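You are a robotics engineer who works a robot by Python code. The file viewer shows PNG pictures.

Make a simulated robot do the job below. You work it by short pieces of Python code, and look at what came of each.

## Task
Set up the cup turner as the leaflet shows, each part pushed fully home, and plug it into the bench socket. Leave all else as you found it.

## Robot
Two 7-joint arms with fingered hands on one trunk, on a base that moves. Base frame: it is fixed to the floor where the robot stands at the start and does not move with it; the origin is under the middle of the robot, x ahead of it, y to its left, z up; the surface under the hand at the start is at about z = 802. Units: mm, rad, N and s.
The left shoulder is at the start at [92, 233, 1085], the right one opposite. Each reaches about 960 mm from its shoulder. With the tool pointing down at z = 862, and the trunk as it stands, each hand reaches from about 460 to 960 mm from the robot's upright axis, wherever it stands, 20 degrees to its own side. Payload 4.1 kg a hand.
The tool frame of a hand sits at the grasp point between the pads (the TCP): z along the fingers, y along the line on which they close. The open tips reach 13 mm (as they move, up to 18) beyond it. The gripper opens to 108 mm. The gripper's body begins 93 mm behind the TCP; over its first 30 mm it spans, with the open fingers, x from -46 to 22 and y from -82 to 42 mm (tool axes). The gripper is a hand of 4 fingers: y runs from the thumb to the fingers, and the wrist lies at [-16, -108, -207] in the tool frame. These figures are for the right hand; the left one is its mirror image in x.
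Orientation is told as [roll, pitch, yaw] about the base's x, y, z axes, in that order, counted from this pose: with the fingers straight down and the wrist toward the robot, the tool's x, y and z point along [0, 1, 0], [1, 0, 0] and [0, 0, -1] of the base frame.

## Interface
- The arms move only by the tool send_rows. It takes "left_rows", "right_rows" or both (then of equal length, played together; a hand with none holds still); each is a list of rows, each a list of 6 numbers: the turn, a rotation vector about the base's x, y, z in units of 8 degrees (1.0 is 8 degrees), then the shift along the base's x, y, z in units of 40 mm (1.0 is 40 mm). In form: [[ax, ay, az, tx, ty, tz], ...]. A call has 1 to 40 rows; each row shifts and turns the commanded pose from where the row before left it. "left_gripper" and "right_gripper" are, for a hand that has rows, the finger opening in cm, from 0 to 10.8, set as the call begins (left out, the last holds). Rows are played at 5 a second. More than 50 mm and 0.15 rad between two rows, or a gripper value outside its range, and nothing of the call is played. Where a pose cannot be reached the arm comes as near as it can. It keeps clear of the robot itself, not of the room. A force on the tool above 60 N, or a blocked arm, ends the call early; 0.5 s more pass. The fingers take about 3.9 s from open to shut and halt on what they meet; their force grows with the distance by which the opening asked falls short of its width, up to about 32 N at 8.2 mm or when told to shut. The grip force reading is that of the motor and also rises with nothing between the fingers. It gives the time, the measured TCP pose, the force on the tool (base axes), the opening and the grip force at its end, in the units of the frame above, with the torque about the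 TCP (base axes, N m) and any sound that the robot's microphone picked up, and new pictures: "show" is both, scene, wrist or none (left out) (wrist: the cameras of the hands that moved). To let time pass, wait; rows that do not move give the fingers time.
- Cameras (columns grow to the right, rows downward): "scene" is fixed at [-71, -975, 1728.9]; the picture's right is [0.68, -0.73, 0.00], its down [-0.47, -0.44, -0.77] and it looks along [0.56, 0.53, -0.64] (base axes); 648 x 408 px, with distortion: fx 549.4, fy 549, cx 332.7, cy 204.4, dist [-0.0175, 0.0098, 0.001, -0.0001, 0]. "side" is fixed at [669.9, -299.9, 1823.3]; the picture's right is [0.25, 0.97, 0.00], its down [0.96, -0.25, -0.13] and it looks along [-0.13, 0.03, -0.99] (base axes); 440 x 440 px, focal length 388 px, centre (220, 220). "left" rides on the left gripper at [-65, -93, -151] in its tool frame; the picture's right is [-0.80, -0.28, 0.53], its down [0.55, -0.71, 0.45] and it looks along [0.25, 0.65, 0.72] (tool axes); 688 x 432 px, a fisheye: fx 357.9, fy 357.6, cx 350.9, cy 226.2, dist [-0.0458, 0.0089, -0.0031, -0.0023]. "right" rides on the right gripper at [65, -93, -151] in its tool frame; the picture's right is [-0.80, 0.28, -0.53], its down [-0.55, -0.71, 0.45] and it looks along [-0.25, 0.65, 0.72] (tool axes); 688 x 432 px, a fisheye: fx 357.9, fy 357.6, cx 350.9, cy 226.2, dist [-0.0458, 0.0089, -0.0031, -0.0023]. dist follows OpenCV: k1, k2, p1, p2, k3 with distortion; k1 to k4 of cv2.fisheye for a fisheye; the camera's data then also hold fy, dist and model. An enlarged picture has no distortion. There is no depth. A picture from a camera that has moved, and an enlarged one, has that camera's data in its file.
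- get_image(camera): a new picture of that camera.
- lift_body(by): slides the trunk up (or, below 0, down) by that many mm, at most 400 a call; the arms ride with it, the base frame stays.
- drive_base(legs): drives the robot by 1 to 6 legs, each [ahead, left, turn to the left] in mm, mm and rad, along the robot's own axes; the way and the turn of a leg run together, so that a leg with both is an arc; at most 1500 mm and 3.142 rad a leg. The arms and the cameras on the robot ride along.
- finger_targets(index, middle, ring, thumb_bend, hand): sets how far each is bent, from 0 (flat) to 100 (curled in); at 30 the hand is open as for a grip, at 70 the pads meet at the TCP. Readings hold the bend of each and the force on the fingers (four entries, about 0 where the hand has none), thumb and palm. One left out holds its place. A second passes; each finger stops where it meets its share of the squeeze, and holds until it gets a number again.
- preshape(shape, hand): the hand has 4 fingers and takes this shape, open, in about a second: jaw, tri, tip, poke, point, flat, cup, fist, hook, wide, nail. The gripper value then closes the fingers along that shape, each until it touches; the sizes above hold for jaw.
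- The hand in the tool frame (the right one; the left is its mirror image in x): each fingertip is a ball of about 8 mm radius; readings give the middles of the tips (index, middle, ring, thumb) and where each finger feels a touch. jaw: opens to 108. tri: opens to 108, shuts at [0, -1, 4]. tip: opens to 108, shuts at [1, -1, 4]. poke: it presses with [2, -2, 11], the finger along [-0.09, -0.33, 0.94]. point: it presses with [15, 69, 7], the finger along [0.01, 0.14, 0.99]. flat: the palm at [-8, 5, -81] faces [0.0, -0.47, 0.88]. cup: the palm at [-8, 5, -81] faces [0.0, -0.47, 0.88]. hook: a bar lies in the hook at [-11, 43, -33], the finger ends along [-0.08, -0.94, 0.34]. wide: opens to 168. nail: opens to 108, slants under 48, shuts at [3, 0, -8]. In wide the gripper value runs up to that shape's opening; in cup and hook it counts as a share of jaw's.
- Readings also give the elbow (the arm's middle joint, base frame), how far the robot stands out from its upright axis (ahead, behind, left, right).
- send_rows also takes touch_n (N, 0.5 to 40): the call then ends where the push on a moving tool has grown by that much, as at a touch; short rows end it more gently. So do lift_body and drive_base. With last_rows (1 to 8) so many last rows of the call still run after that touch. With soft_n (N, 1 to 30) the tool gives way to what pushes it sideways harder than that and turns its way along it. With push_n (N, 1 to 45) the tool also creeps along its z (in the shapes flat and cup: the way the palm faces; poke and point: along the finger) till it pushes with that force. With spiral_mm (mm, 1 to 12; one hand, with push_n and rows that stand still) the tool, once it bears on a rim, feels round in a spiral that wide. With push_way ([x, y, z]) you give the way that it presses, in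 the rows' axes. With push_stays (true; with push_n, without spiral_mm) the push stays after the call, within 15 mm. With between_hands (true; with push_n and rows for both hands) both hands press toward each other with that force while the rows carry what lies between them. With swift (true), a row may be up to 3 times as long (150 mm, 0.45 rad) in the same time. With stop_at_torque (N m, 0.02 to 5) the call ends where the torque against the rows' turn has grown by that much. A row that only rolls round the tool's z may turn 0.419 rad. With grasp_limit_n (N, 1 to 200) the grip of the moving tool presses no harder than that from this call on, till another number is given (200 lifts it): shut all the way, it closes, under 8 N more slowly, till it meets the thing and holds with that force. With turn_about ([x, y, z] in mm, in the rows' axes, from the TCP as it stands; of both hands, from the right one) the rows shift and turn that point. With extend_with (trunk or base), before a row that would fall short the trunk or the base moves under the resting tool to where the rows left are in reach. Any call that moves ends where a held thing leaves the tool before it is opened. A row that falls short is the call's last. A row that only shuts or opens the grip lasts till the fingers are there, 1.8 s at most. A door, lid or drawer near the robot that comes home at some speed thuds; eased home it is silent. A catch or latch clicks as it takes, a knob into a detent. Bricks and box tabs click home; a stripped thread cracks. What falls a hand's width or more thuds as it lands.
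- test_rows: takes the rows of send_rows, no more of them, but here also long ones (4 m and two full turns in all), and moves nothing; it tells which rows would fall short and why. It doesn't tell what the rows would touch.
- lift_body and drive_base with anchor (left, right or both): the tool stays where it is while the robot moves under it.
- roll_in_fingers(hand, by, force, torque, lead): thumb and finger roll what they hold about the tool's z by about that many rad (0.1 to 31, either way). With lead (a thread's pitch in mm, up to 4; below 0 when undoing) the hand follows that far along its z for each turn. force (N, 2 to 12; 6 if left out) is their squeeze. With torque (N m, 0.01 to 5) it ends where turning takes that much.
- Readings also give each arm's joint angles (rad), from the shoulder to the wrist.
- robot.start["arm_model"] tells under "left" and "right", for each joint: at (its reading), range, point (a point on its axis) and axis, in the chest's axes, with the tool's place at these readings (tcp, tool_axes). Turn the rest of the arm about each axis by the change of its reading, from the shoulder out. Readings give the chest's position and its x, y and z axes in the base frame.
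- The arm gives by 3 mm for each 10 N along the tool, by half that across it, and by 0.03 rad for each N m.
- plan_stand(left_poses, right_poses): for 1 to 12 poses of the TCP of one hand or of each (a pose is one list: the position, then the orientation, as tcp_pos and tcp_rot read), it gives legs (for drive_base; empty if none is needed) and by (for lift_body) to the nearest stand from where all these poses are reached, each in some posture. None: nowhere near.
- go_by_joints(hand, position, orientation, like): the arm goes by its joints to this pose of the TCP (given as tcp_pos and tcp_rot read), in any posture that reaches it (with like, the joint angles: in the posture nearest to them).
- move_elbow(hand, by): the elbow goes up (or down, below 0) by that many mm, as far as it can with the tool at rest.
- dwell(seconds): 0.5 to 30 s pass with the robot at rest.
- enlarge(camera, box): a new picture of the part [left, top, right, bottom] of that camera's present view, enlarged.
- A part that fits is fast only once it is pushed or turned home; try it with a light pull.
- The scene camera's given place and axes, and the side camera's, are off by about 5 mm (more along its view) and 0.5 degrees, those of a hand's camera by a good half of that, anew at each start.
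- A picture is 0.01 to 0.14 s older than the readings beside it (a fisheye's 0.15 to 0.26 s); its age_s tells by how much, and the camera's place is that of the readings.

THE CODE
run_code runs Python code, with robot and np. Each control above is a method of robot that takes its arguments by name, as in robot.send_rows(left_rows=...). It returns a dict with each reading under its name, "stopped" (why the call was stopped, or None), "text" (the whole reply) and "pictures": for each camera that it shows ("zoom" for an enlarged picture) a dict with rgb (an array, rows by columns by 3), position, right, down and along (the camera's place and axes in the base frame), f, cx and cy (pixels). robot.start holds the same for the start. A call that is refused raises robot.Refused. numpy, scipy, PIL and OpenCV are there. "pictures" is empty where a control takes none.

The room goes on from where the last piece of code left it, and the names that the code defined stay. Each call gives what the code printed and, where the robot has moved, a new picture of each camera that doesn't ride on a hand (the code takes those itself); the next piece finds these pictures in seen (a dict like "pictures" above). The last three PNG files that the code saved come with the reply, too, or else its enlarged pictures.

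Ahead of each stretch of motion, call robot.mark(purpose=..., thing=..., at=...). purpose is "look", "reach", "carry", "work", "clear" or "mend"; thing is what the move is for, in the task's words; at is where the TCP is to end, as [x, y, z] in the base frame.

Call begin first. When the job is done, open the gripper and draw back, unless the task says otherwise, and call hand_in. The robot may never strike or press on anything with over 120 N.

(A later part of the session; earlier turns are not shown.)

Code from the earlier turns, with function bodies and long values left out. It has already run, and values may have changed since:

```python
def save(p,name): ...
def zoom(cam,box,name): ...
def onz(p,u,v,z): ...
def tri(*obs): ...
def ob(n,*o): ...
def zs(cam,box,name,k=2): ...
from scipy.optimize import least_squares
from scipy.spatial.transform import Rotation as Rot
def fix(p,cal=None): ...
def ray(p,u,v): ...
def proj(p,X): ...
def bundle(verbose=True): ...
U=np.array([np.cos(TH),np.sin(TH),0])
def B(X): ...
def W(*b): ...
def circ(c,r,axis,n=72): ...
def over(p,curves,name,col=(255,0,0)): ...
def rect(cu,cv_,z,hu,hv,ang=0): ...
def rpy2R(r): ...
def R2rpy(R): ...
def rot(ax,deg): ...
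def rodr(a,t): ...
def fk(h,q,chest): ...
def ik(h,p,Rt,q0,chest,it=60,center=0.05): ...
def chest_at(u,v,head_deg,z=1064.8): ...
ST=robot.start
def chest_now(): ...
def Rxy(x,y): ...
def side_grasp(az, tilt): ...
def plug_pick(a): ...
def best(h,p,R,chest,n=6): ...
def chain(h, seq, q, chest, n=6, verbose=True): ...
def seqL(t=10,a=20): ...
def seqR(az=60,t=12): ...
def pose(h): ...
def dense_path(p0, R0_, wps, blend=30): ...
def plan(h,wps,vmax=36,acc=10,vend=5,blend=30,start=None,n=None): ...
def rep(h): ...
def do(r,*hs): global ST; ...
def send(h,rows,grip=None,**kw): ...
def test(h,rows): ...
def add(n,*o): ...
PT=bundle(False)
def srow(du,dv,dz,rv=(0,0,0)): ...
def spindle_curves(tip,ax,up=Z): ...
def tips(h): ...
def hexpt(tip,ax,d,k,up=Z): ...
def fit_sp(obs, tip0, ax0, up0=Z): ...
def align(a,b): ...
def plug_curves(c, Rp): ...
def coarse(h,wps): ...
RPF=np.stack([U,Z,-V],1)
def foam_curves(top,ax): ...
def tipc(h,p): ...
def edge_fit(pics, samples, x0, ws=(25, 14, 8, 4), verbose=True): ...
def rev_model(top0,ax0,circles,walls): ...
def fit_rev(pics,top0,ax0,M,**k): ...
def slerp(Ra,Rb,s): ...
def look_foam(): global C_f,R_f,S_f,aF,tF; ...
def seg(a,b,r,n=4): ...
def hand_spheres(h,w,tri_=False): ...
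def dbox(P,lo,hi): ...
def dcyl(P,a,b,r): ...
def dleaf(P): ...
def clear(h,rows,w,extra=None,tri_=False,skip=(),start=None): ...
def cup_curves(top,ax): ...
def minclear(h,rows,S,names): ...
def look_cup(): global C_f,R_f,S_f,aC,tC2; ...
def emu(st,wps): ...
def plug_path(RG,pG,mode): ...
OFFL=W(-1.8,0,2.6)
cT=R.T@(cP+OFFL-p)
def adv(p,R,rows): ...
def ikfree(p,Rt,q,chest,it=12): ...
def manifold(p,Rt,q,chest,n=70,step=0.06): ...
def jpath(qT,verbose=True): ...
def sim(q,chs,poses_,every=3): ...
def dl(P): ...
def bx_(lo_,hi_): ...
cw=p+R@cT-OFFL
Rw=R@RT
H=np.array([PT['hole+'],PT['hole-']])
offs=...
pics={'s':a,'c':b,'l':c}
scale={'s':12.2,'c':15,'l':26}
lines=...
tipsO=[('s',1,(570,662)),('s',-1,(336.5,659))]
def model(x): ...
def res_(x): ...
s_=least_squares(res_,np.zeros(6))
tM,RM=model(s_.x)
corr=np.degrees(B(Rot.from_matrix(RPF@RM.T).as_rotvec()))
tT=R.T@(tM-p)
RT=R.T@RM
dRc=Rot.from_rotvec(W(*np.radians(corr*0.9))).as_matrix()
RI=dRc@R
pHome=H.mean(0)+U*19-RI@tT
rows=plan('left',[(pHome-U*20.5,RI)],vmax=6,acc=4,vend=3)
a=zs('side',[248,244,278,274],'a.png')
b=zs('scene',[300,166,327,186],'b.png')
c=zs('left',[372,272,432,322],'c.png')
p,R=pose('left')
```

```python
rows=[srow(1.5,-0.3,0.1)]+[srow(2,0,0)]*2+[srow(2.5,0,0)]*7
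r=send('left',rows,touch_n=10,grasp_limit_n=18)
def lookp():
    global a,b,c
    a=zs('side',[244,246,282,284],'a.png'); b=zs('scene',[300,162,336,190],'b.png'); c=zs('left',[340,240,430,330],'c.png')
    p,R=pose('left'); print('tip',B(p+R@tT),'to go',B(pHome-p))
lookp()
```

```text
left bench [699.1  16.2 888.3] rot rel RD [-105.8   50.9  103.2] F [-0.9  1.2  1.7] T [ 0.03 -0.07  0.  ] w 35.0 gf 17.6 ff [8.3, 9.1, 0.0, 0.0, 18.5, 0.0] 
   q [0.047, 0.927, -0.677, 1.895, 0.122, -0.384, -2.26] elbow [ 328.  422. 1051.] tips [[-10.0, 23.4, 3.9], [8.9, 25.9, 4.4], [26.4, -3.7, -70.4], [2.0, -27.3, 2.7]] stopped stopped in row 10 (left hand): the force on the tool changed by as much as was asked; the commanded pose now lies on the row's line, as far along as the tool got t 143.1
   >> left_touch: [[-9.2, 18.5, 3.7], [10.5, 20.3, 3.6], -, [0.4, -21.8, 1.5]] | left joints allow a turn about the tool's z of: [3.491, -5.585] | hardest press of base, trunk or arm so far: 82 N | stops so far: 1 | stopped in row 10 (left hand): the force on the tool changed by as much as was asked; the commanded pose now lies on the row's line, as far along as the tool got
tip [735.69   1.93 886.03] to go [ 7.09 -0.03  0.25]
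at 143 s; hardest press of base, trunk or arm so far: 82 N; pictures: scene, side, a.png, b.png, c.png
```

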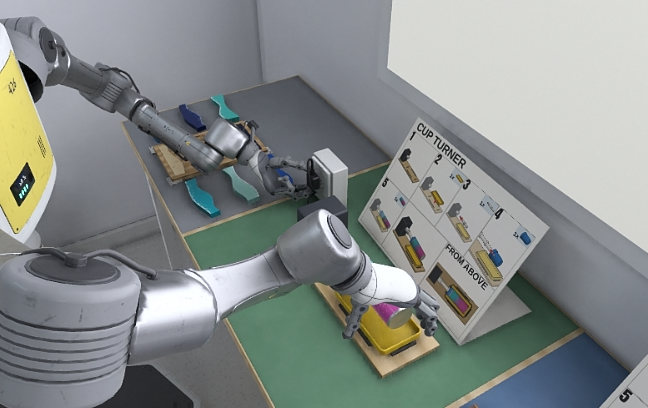

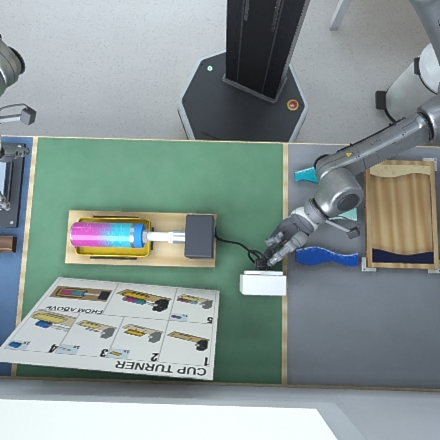

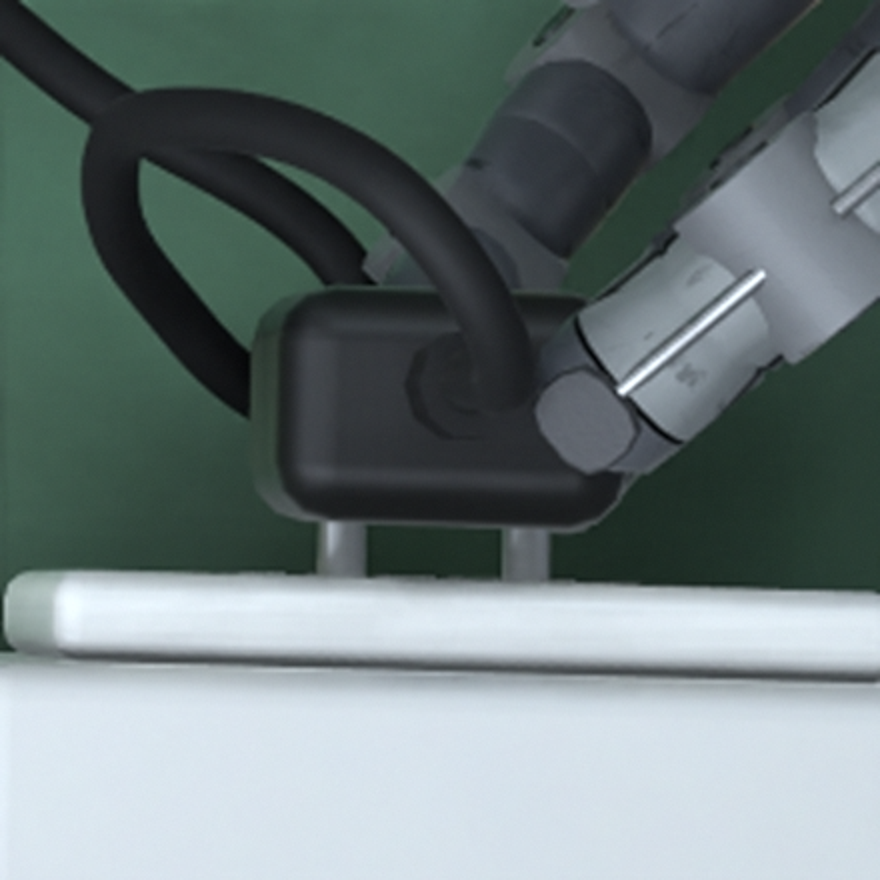

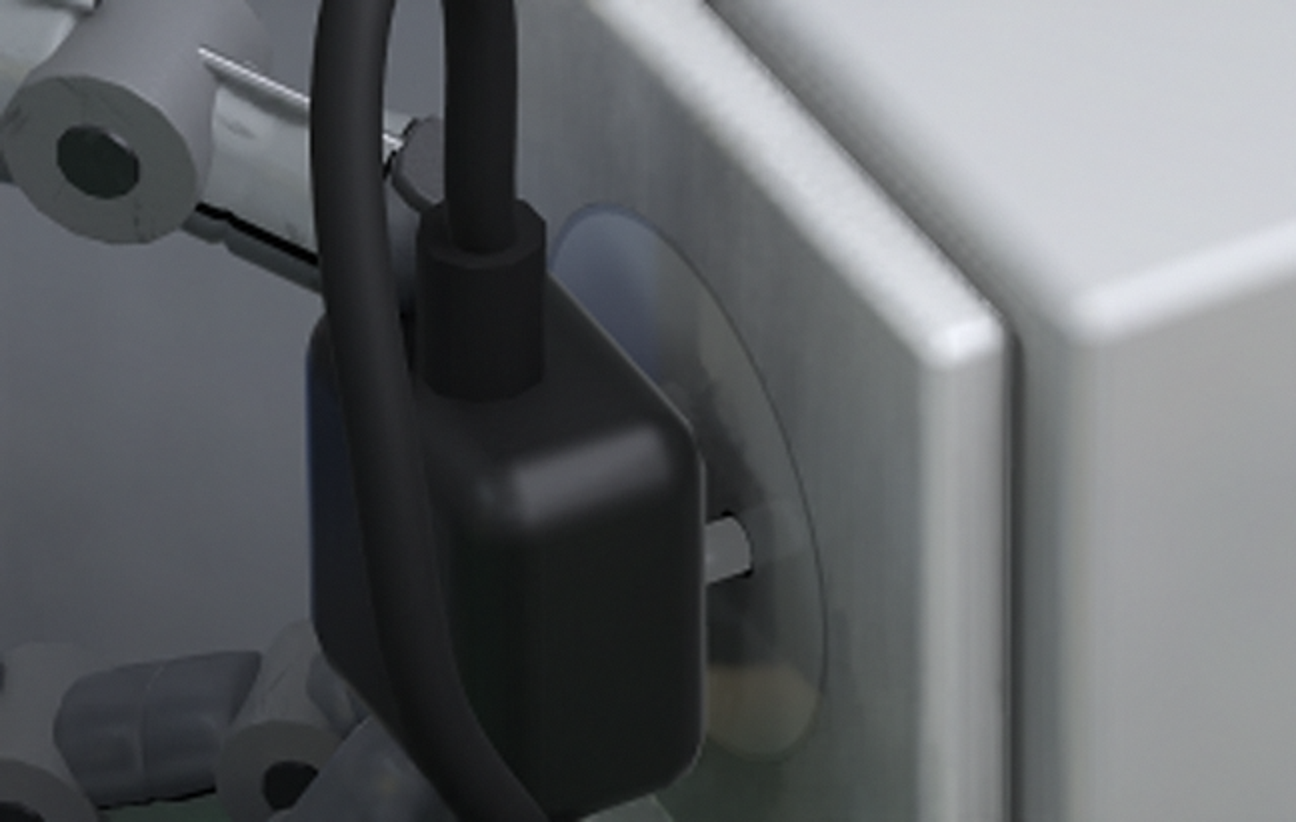

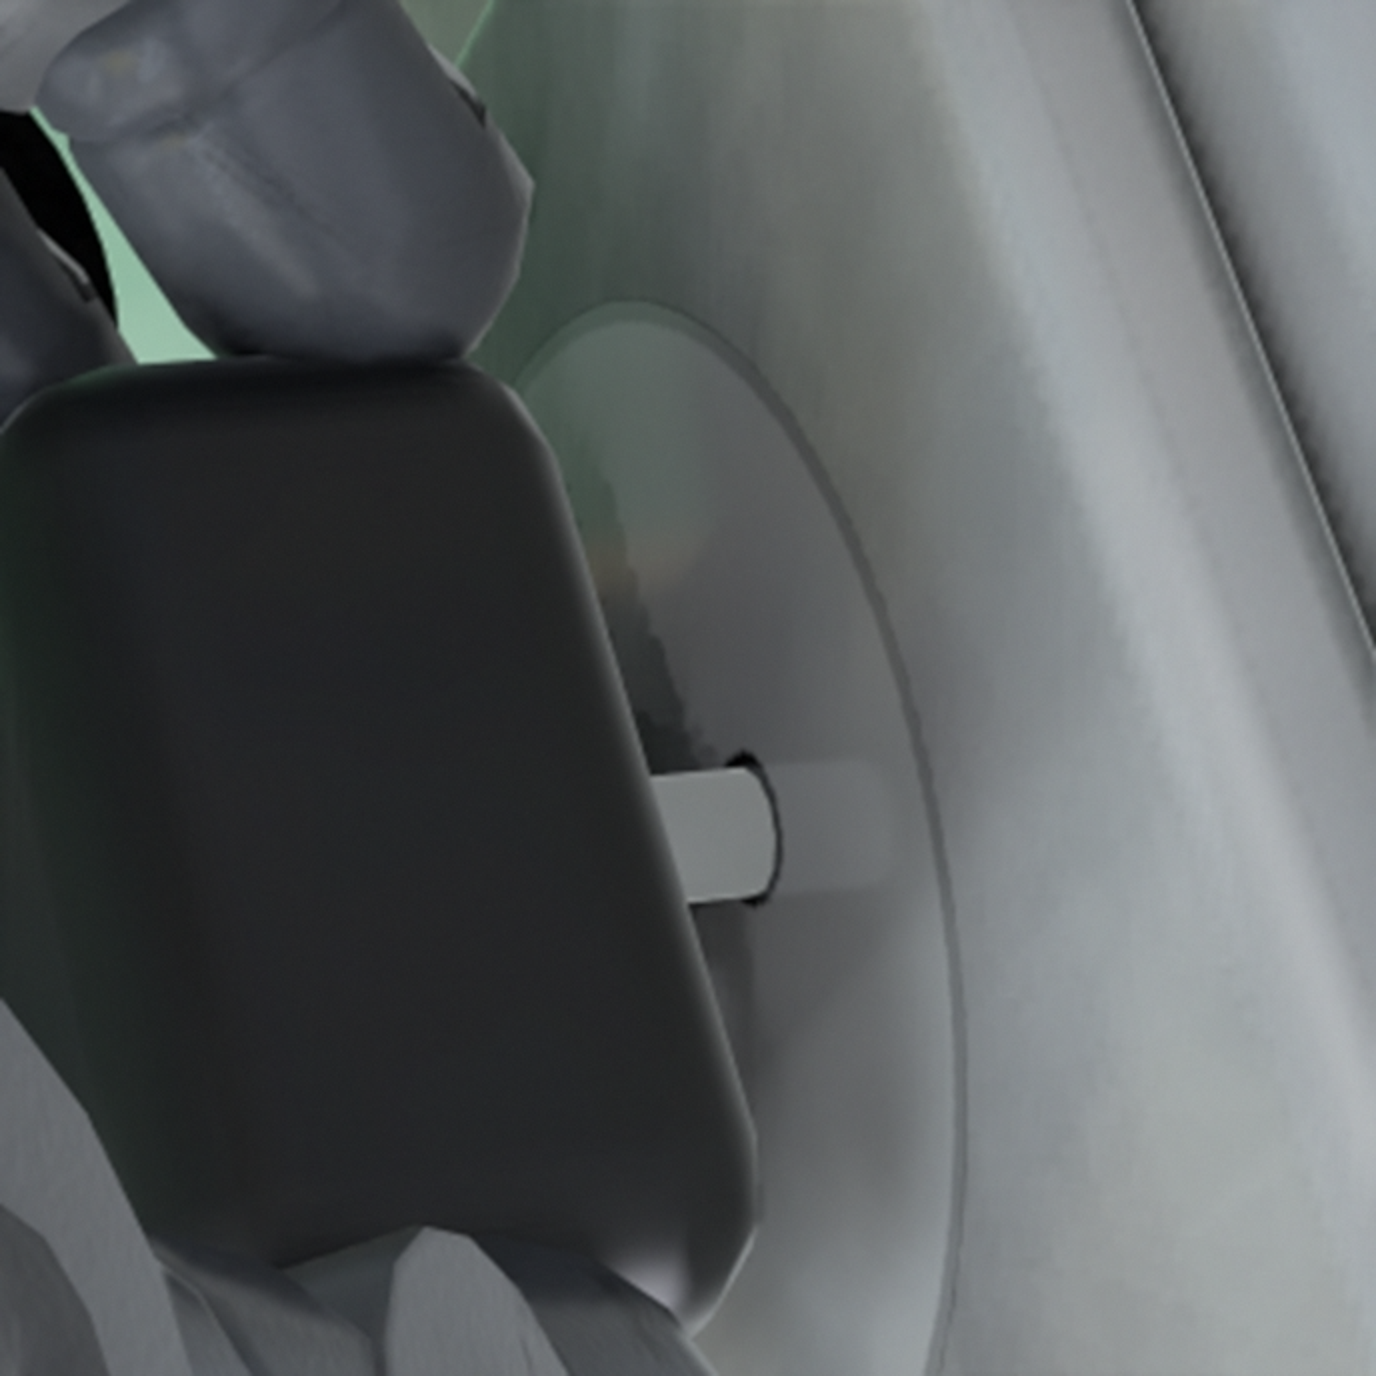

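```python
rows=[srow(3,0,0)]*3+[srow(2,0,0)]*4+[[0]*6]*2
r=send('left',rows,touch_n=24,grasp_limit_n=24)
lookp()
```

```text
left bench [702.2  18.3 887.6] rot rel RD [-105.7   50.8  103.2] F [-7.9  2.3  0.6] T [ 0.06 -0.1  -0.07] w 33.1 gf 24.5 ff [12.0, 12.8, 0.1, 0.0, 24.6, 0.0] 
   q [0.054, 0.932, -0.686, 1.887, 0.122, -0.375, -2.253] elbow [ 331.  421. 1054.] tips [[-9.8, 22.5, 3.5], [9.3, 25.4, 3.5], [26.4, -3.7, -70.4], [2.0, -27.3, 2.7]] stopped stopped in row 7 (left hand): the force on the tool changed by as much as was asked; the commanded pose now lies on the row's line, as far along as the tool got t 145.0
   >> left_touch: [[-9.5, 17.9, 3.8], [9.7, 19.4, 3.9], -, [0.9, -22.1, 3.1]] | left joints allow a turn about the tool's z of: [3.491, -5.585] | hardest press of base, trunk or arm so far: 82 N | stops so far: 1 | stopped in row 7 (left hand): the force on the tool changed by as much as was asked; the commanded pose now lies on the row's line, as far along as the tool got
tip [738.75   3.96 885.3 ] to go [ 4.03 -2.06  0.95]
at 145 s; hardest press of base, trunk or arm so far: 82 N; pictures: scene, side, a.png, b.png, c.png
```

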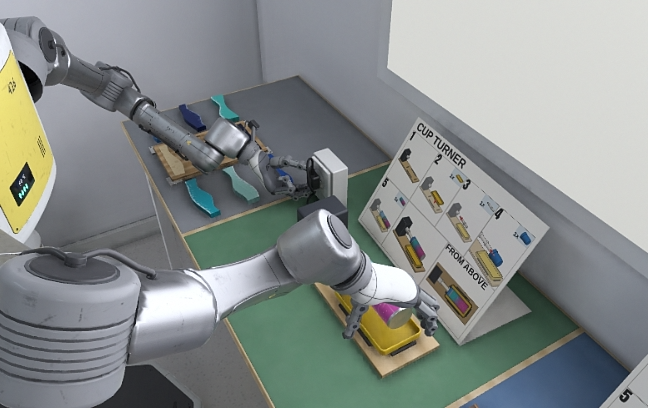

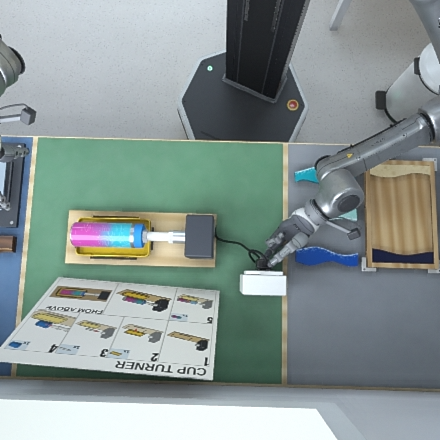

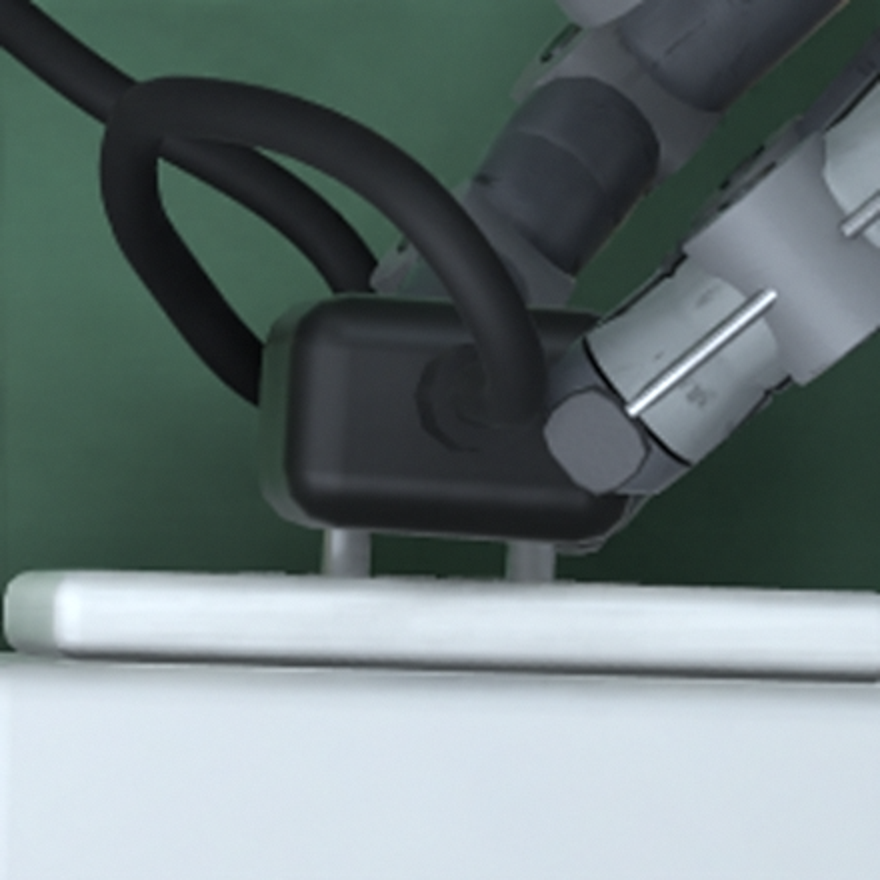

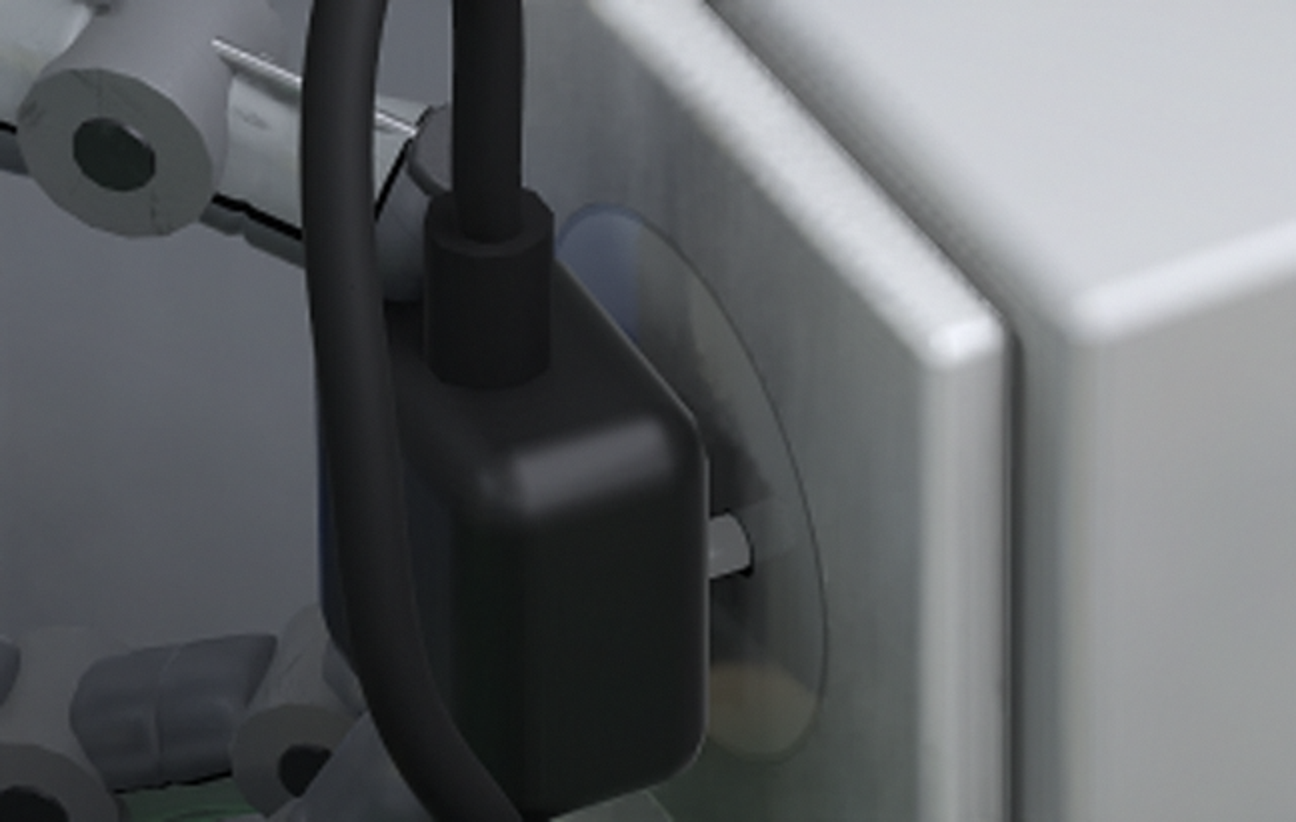

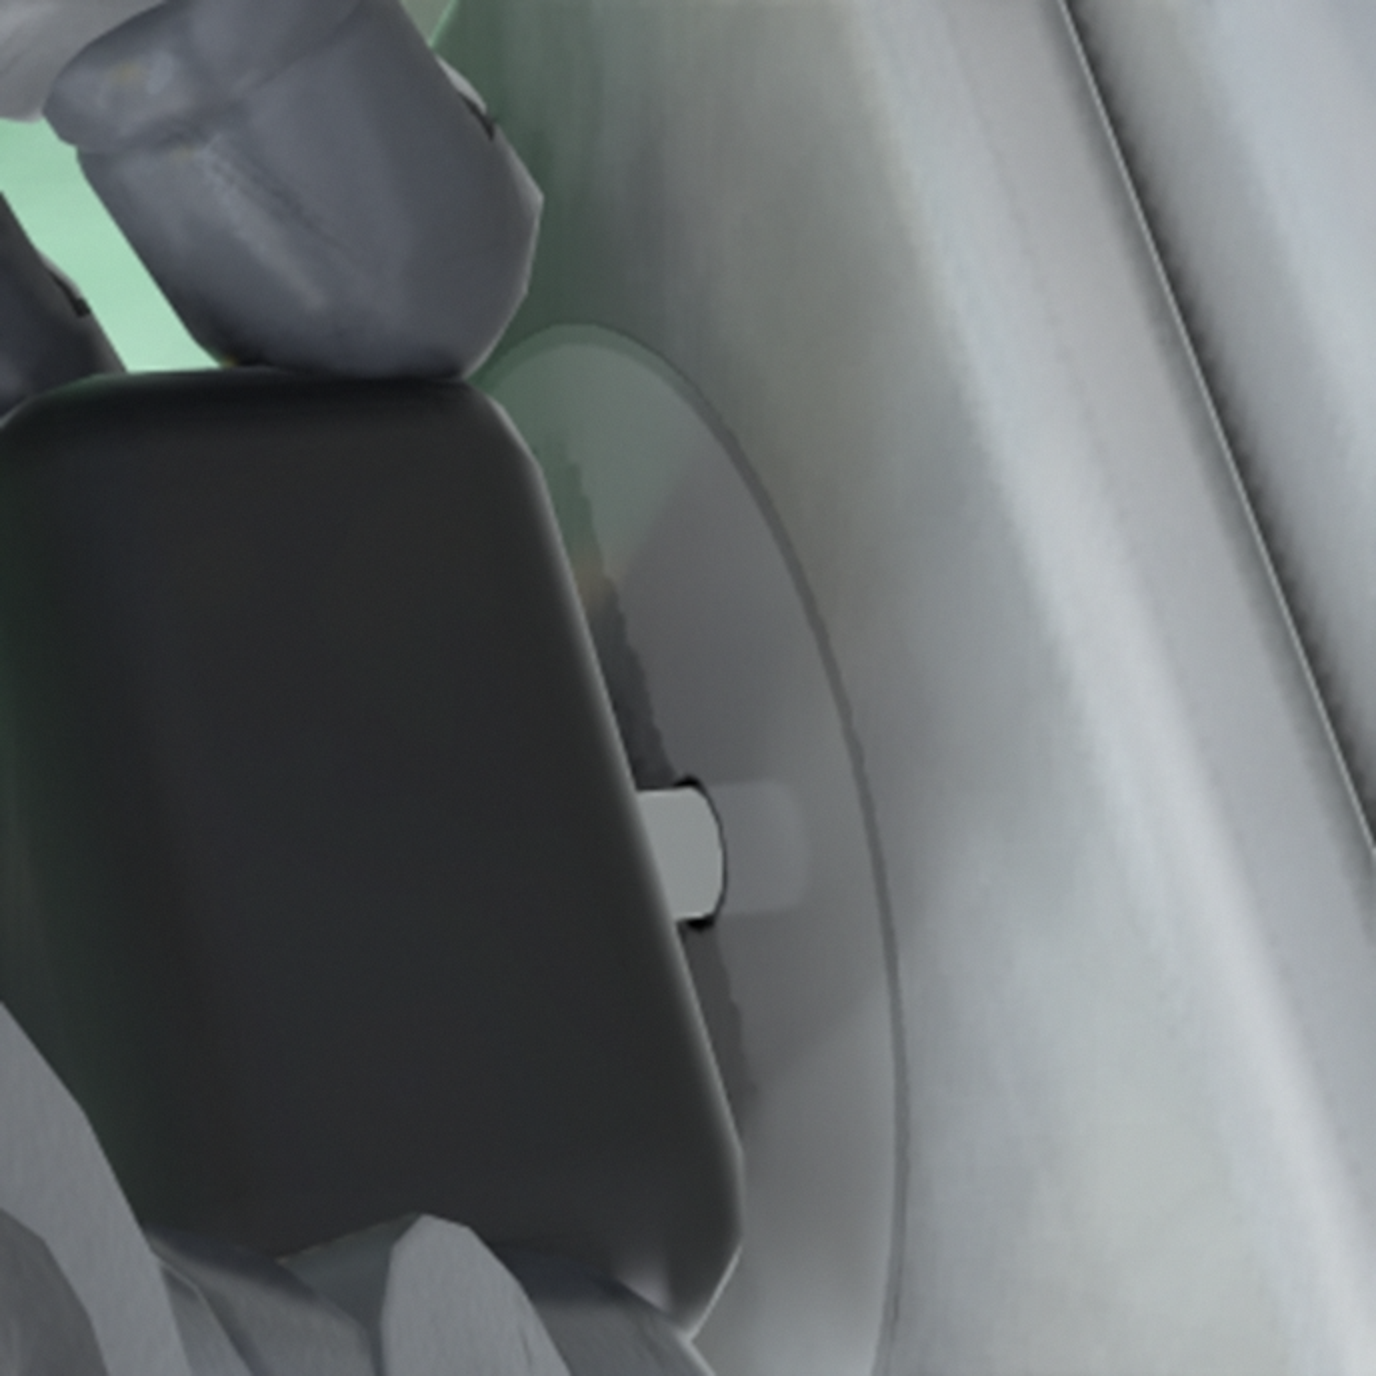

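```python
p,R=pose('left'); qn=np.array(ST['left_joint angles']); chn=chest_now(); dx=p-fk('left',qn,chn)[0]
fP=np.array([0.09,-0.33,0.94]); fP/=np.linalg.norm(fP); tP=np.array([-2,-2,11.])
print('finger dir now',B(R@fP),'z',B(R[:,2]))
backC=H.mean(0)-U*(22+4.5)+OFFL
for aim in (U, W(np.cos(0.25),-np.sin(0.25),0.05)):
    RK=align(R@fP,aim/np.linalg.norm(aim))@R
    pK=backC-U*8-RK@(tP-fP*8)
    wpK=[(p+W(-22,12,0),R),(pK+W(-24,3,0),RK)]
    rows=plan('left',wpK,vmax=28,acc=6,vend=6,blend=15); clear('left',rows,50,tri_=True); t=test('left',rows)
    ps_=[adv(p,R,rows[:i+1]) for i in range(len(rows))]+[(pK+U*15,RK)]; sim(qn,[chn]*len(ps_),ps_); print(B(pK))
```

```text
finger dir now [ 0.63 -0.66  0.41] z [ 0.73 -0.68  0.08]
15 {'table': (25, 0, [-9, 46, -38]), 'socket': (4, 0, [-9, 33, 4]), 'waves': (17, 2, [-9, 46, -38])}
15 every row is in reach
left fingertips at the last pose, as now bent (base frame): [[634.0, -180.0, 869.0], [629.0, -199.0, 872.0], [570.0, -190.0, 929.0], [650.0, -181.0, 917.0]]
0 [ 0.04  0.94 -0.68  1.9   0.12 -0.38 -2.25] elbow [ 329.  424. 1052.] wrist [539. 168. 981.]
3 [-0.02  0.89 -0.63  2.    0.08 -0.55 -2.18] elbow [ 307.  422. 1037.] wrist [511. 155. 993.]
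6 [ 0.01  0.77 -0.61  2.08  0.06 -0.89 -2.04] elbow [ 306.  388. 1007.] wrist [ 496.  109. 1018.]
9 [ 0.08  0.65 -0.61  2.11  0.07 -1.21 -1.89] elbow [315. 342. 981.] wrist [ 495.   62. 1044.]
12 [ 0.14  0.56 -0.6   2.11  0.08 -1.4  -1.8 ] elbow [325. 307. 968.] wrist [ 500.   32. 1060.]
15 [ 0.22  0.55 -0.56  2.    0.14 -1.42 -1.8 ] elbow [353. 287. 974.] wrist [ 541.   20. 1065.]
[684.74  -0.25 891.44]
12 {'table': (25, 0, [-9, 46, -38]), 'socket': (4, 0, [-9, 33, 4]), 'waves': (17, 2, [-9, 46, -38])}
12 every row is in reach
left fingertips at the last pose, as now bent (base frame): [[636.0, -178.0, 869.0], [627.0, -195.0, 871.0], [568.0, -173.0, 924.0], [648.0, -184.0, 917.0]]
0 [ 0.04  0.94 -0.68  1.9   0.12 -0.38 -2.25] elbow [ 329.  424. 1052.] wrist [539. 168. 981.]
3 [-0.    0.9  -0.65  2.01  0.09 -0.58 -2.17] elbow [ 313.  423. 1042.] wrist [511. 152. 998.]
6 [ 0.06  0.81 -0.66  2.11  0.13 -0.96 -2.02] elbow [ 324.  390. 1018.] wrist [ 500.  101. 1030.]
9 [ 0.12  0.73 -0.66  2.14  0.16 -1.21 -1.92] elbow [ 338.  360. 1003.] wrist [ 500.   66. 1051.]
12 [ 0.21  0.72 -0.64  2.05  0.24 -1.23 -1.92] elbow [ 365.  340. 1007.] wrist [ 540.   54. 1057.]
[684.1    0.44 891.19]
at 145 s; hardest press of base, trunk or arm so far: 82 N; pictures: scene, side
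```

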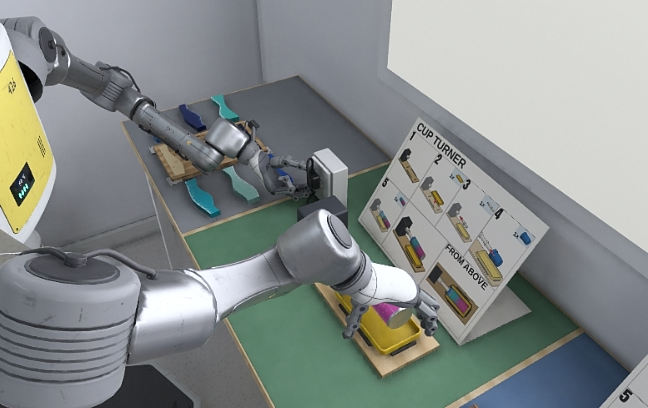

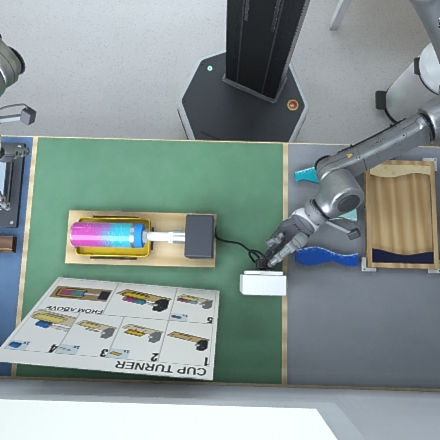

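```python
robot.mark(purpose='reach',thing='plug',at=list(map(float,pK+W(-24,3,0))))
rows=[srow(-3,0,0),[0]*6,[0]*6]+plan('left',wpK,vmax=28,acc=5,vend=6,blend=15)
r=send('left',rows,grip=5.0)
a=zs('side',[226,220,300,294],'a.png'); b=zs('scene',[260,140,368,208],'b.png'); c=zs('left',[310,210,450,350],'c.png')
```

```text
left bench [659.4   1.7 892.4] rot rel RD [ 103.3  -26.3 -144.2] F [0.3 2.  0.5] T [ 0.07  0.01 -0.05] w 50.9 gf 0.1 ff [0.0, 0.0, 0.0, 0.0, 0.0, 0.0] 
   q [0.143, 0.71, -0.66, 2.142, 0.164, -1.274, -1.89] elbow [341. 348. 999.] tips [[-10.1, 32.7, 4.3], [8.6, 33.1, 5.0], [26.5, -8.1, -59.9], [2.9, -33.4, 3.1]] stopped None t 148.6
   >> left joints allow a turn about the tool's z of: [2.094, -4.363] | hardest press of base, trunk or arm so far: 82 N | stops so far: 1
at 149 s; hardest press of base, trunk or arm so far: 82 N; pictures: scene, side, a.png, b.png, c.png
```

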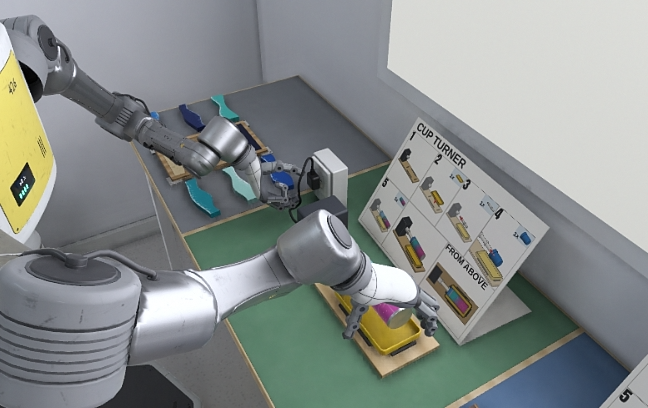

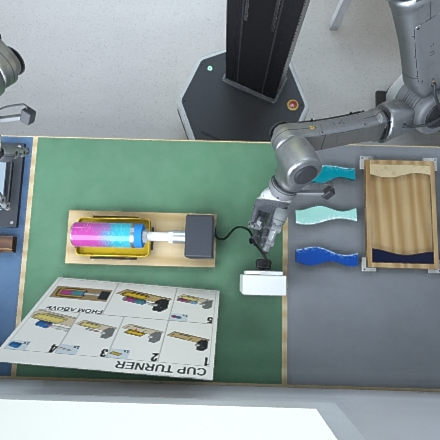

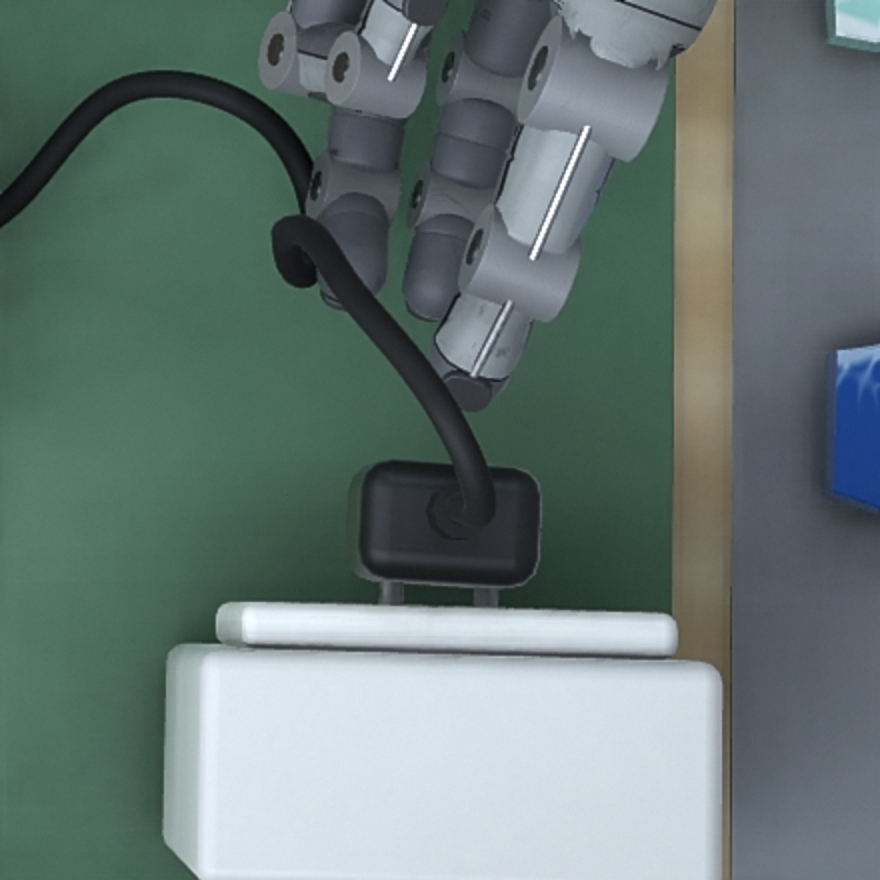

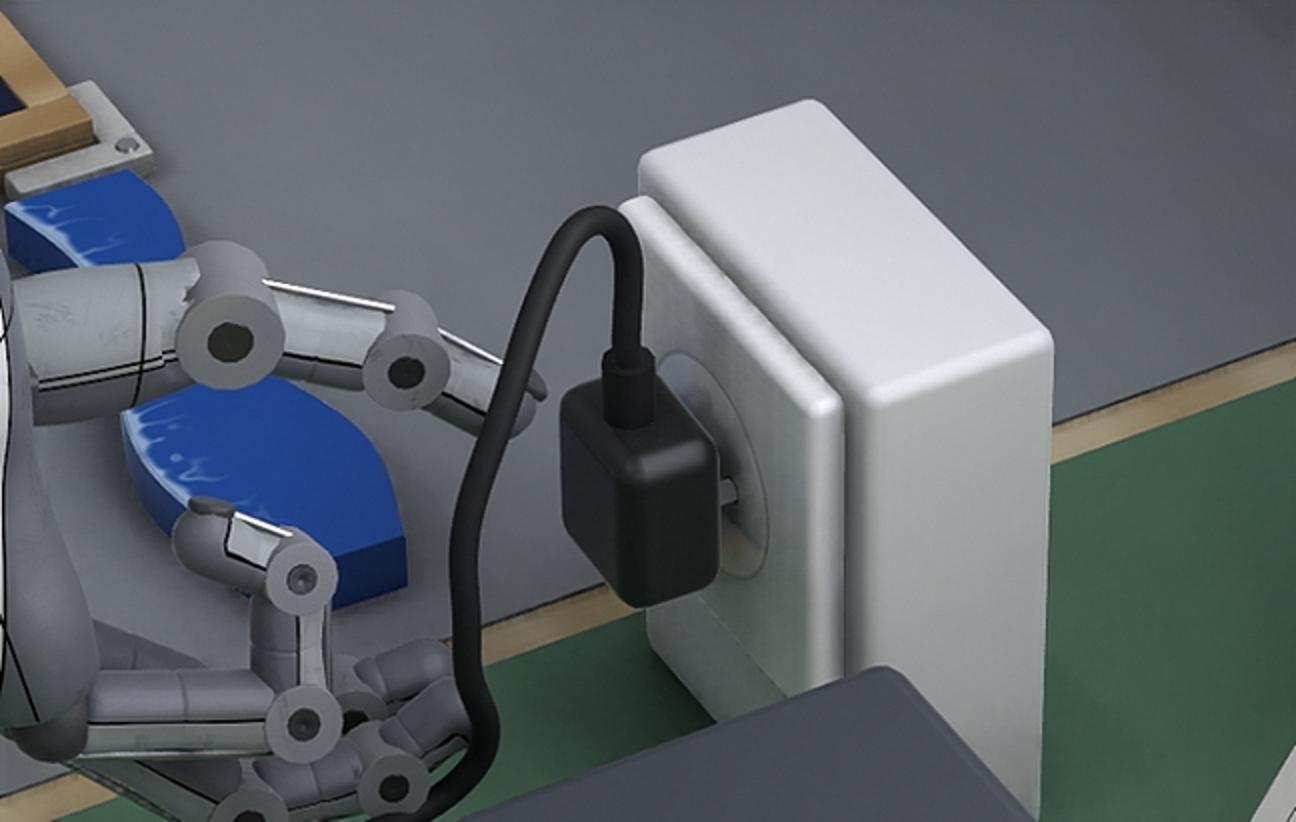

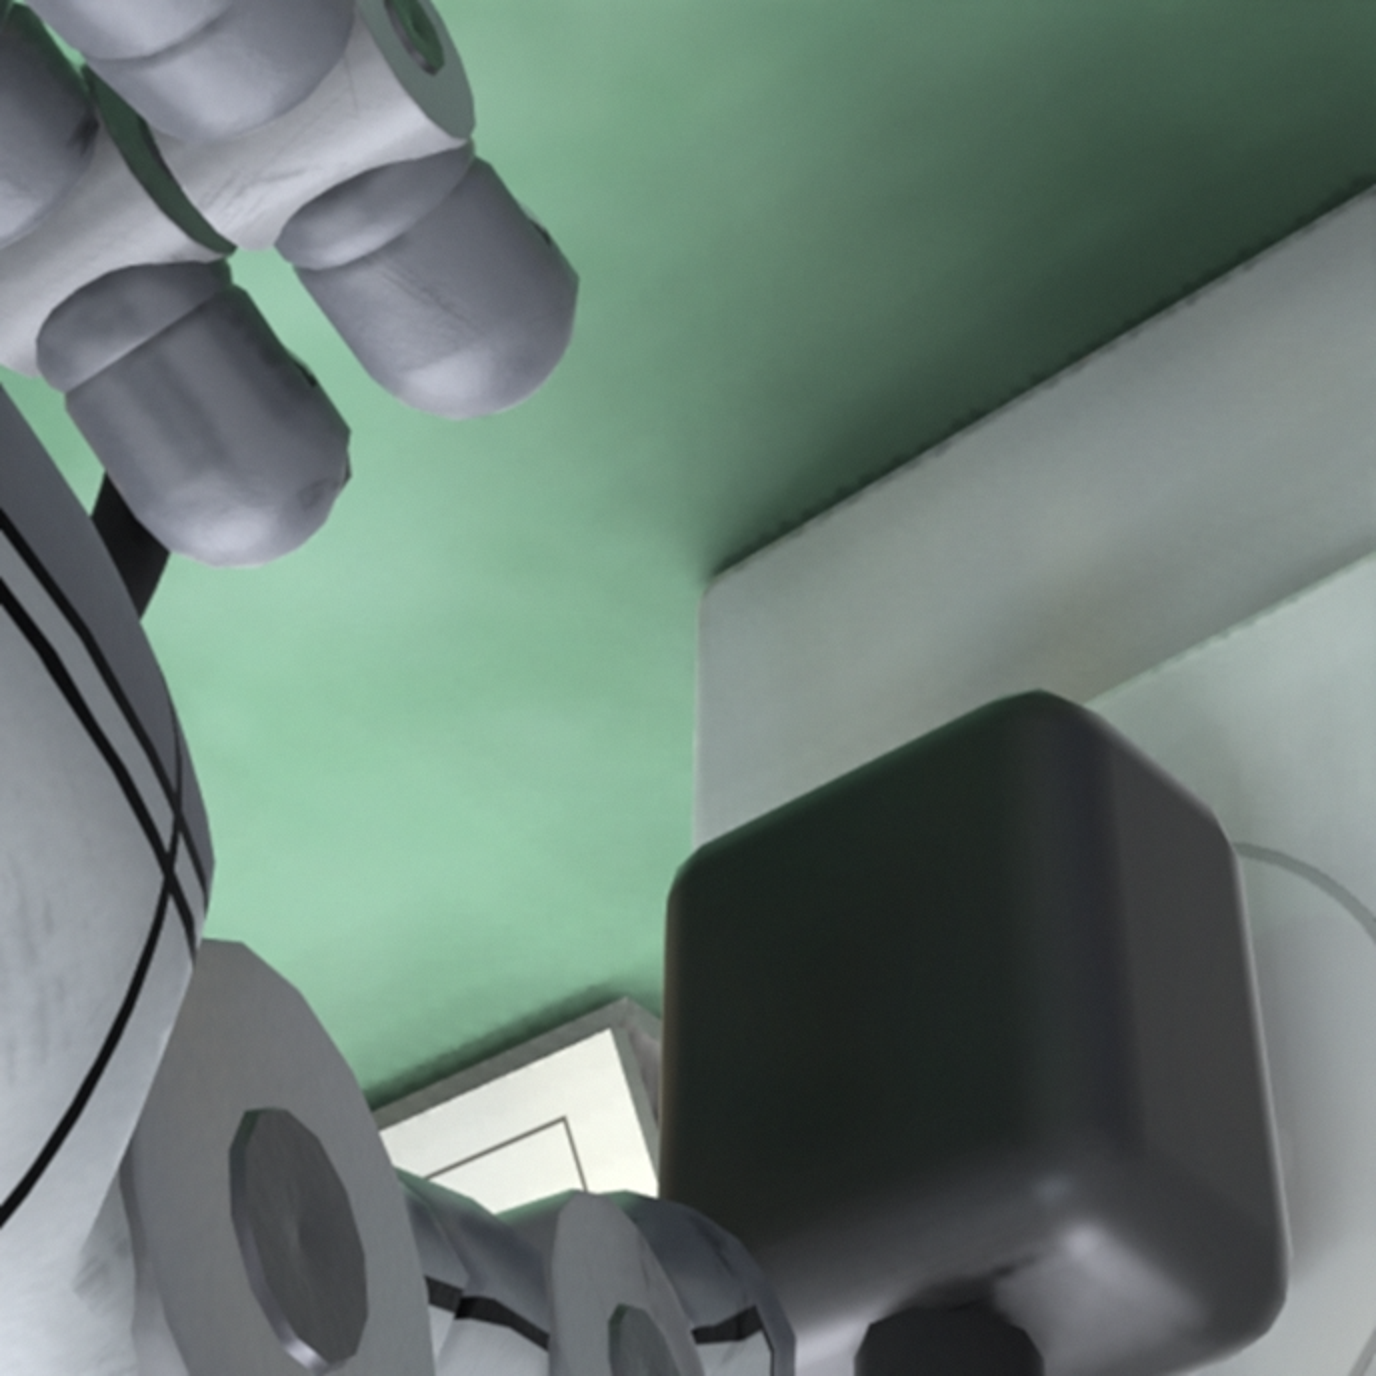

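```python
r=do(robot.preshape(shape='poke',hand='left'),'left')
print(B(np.array(tips('left'))-OFFL))
a=zs('side',[226,220,300,294],'a.png'); b=zs('scene',[260,140,368,208],'b.png'); c=zs('left',[310,210,450,350],'c.png')
p,R=pose('left'); cur=[circ(t-OFFL,7.5,t-fix(a)['position']) for t in tips('left')]; over(a,cur,'a.png')
cur=[circ(t-OFFL,7.5,t-fix(b)['position']) for t in tips('left')]; over(b,cur,'b.png')
```

```text
left bench [660.7  -1.  891.5] rot rel RD [ 103.   -26.4 -144.3] F [ 2.2 -4.8 -3.9] T [ 0.08 -0.04  0.21] w 0.0 gf 0.0 ff [0.0, 0.0, 0.1, 0.1, 0.0, 0.0] 
   q [0.148, 0.705, -0.661, 2.138, 0.164, -1.278, -1.887] elbow [ 340.  345. 1000.] tips [[-2.7, 3.8, 4.8], [9.9, -3.6, -49.7], [26.0, -6.1, -48.5], [-6.7, -1.3, -42.7]] stopped None t 150.2
   >> hardest press of base, trunk or arm so far: 82 N | stops so far: 1
[[666.08  -0.25 883.31]
 [616.08   1.5  909.39]
 [615.5  -13.72 915.28]
 [624.41  15.37 901.13]]
at 151 s; hardest press of base, trunk or arm so far: 82 N; pictures: scene, side, c.png, a.png, b.png
```

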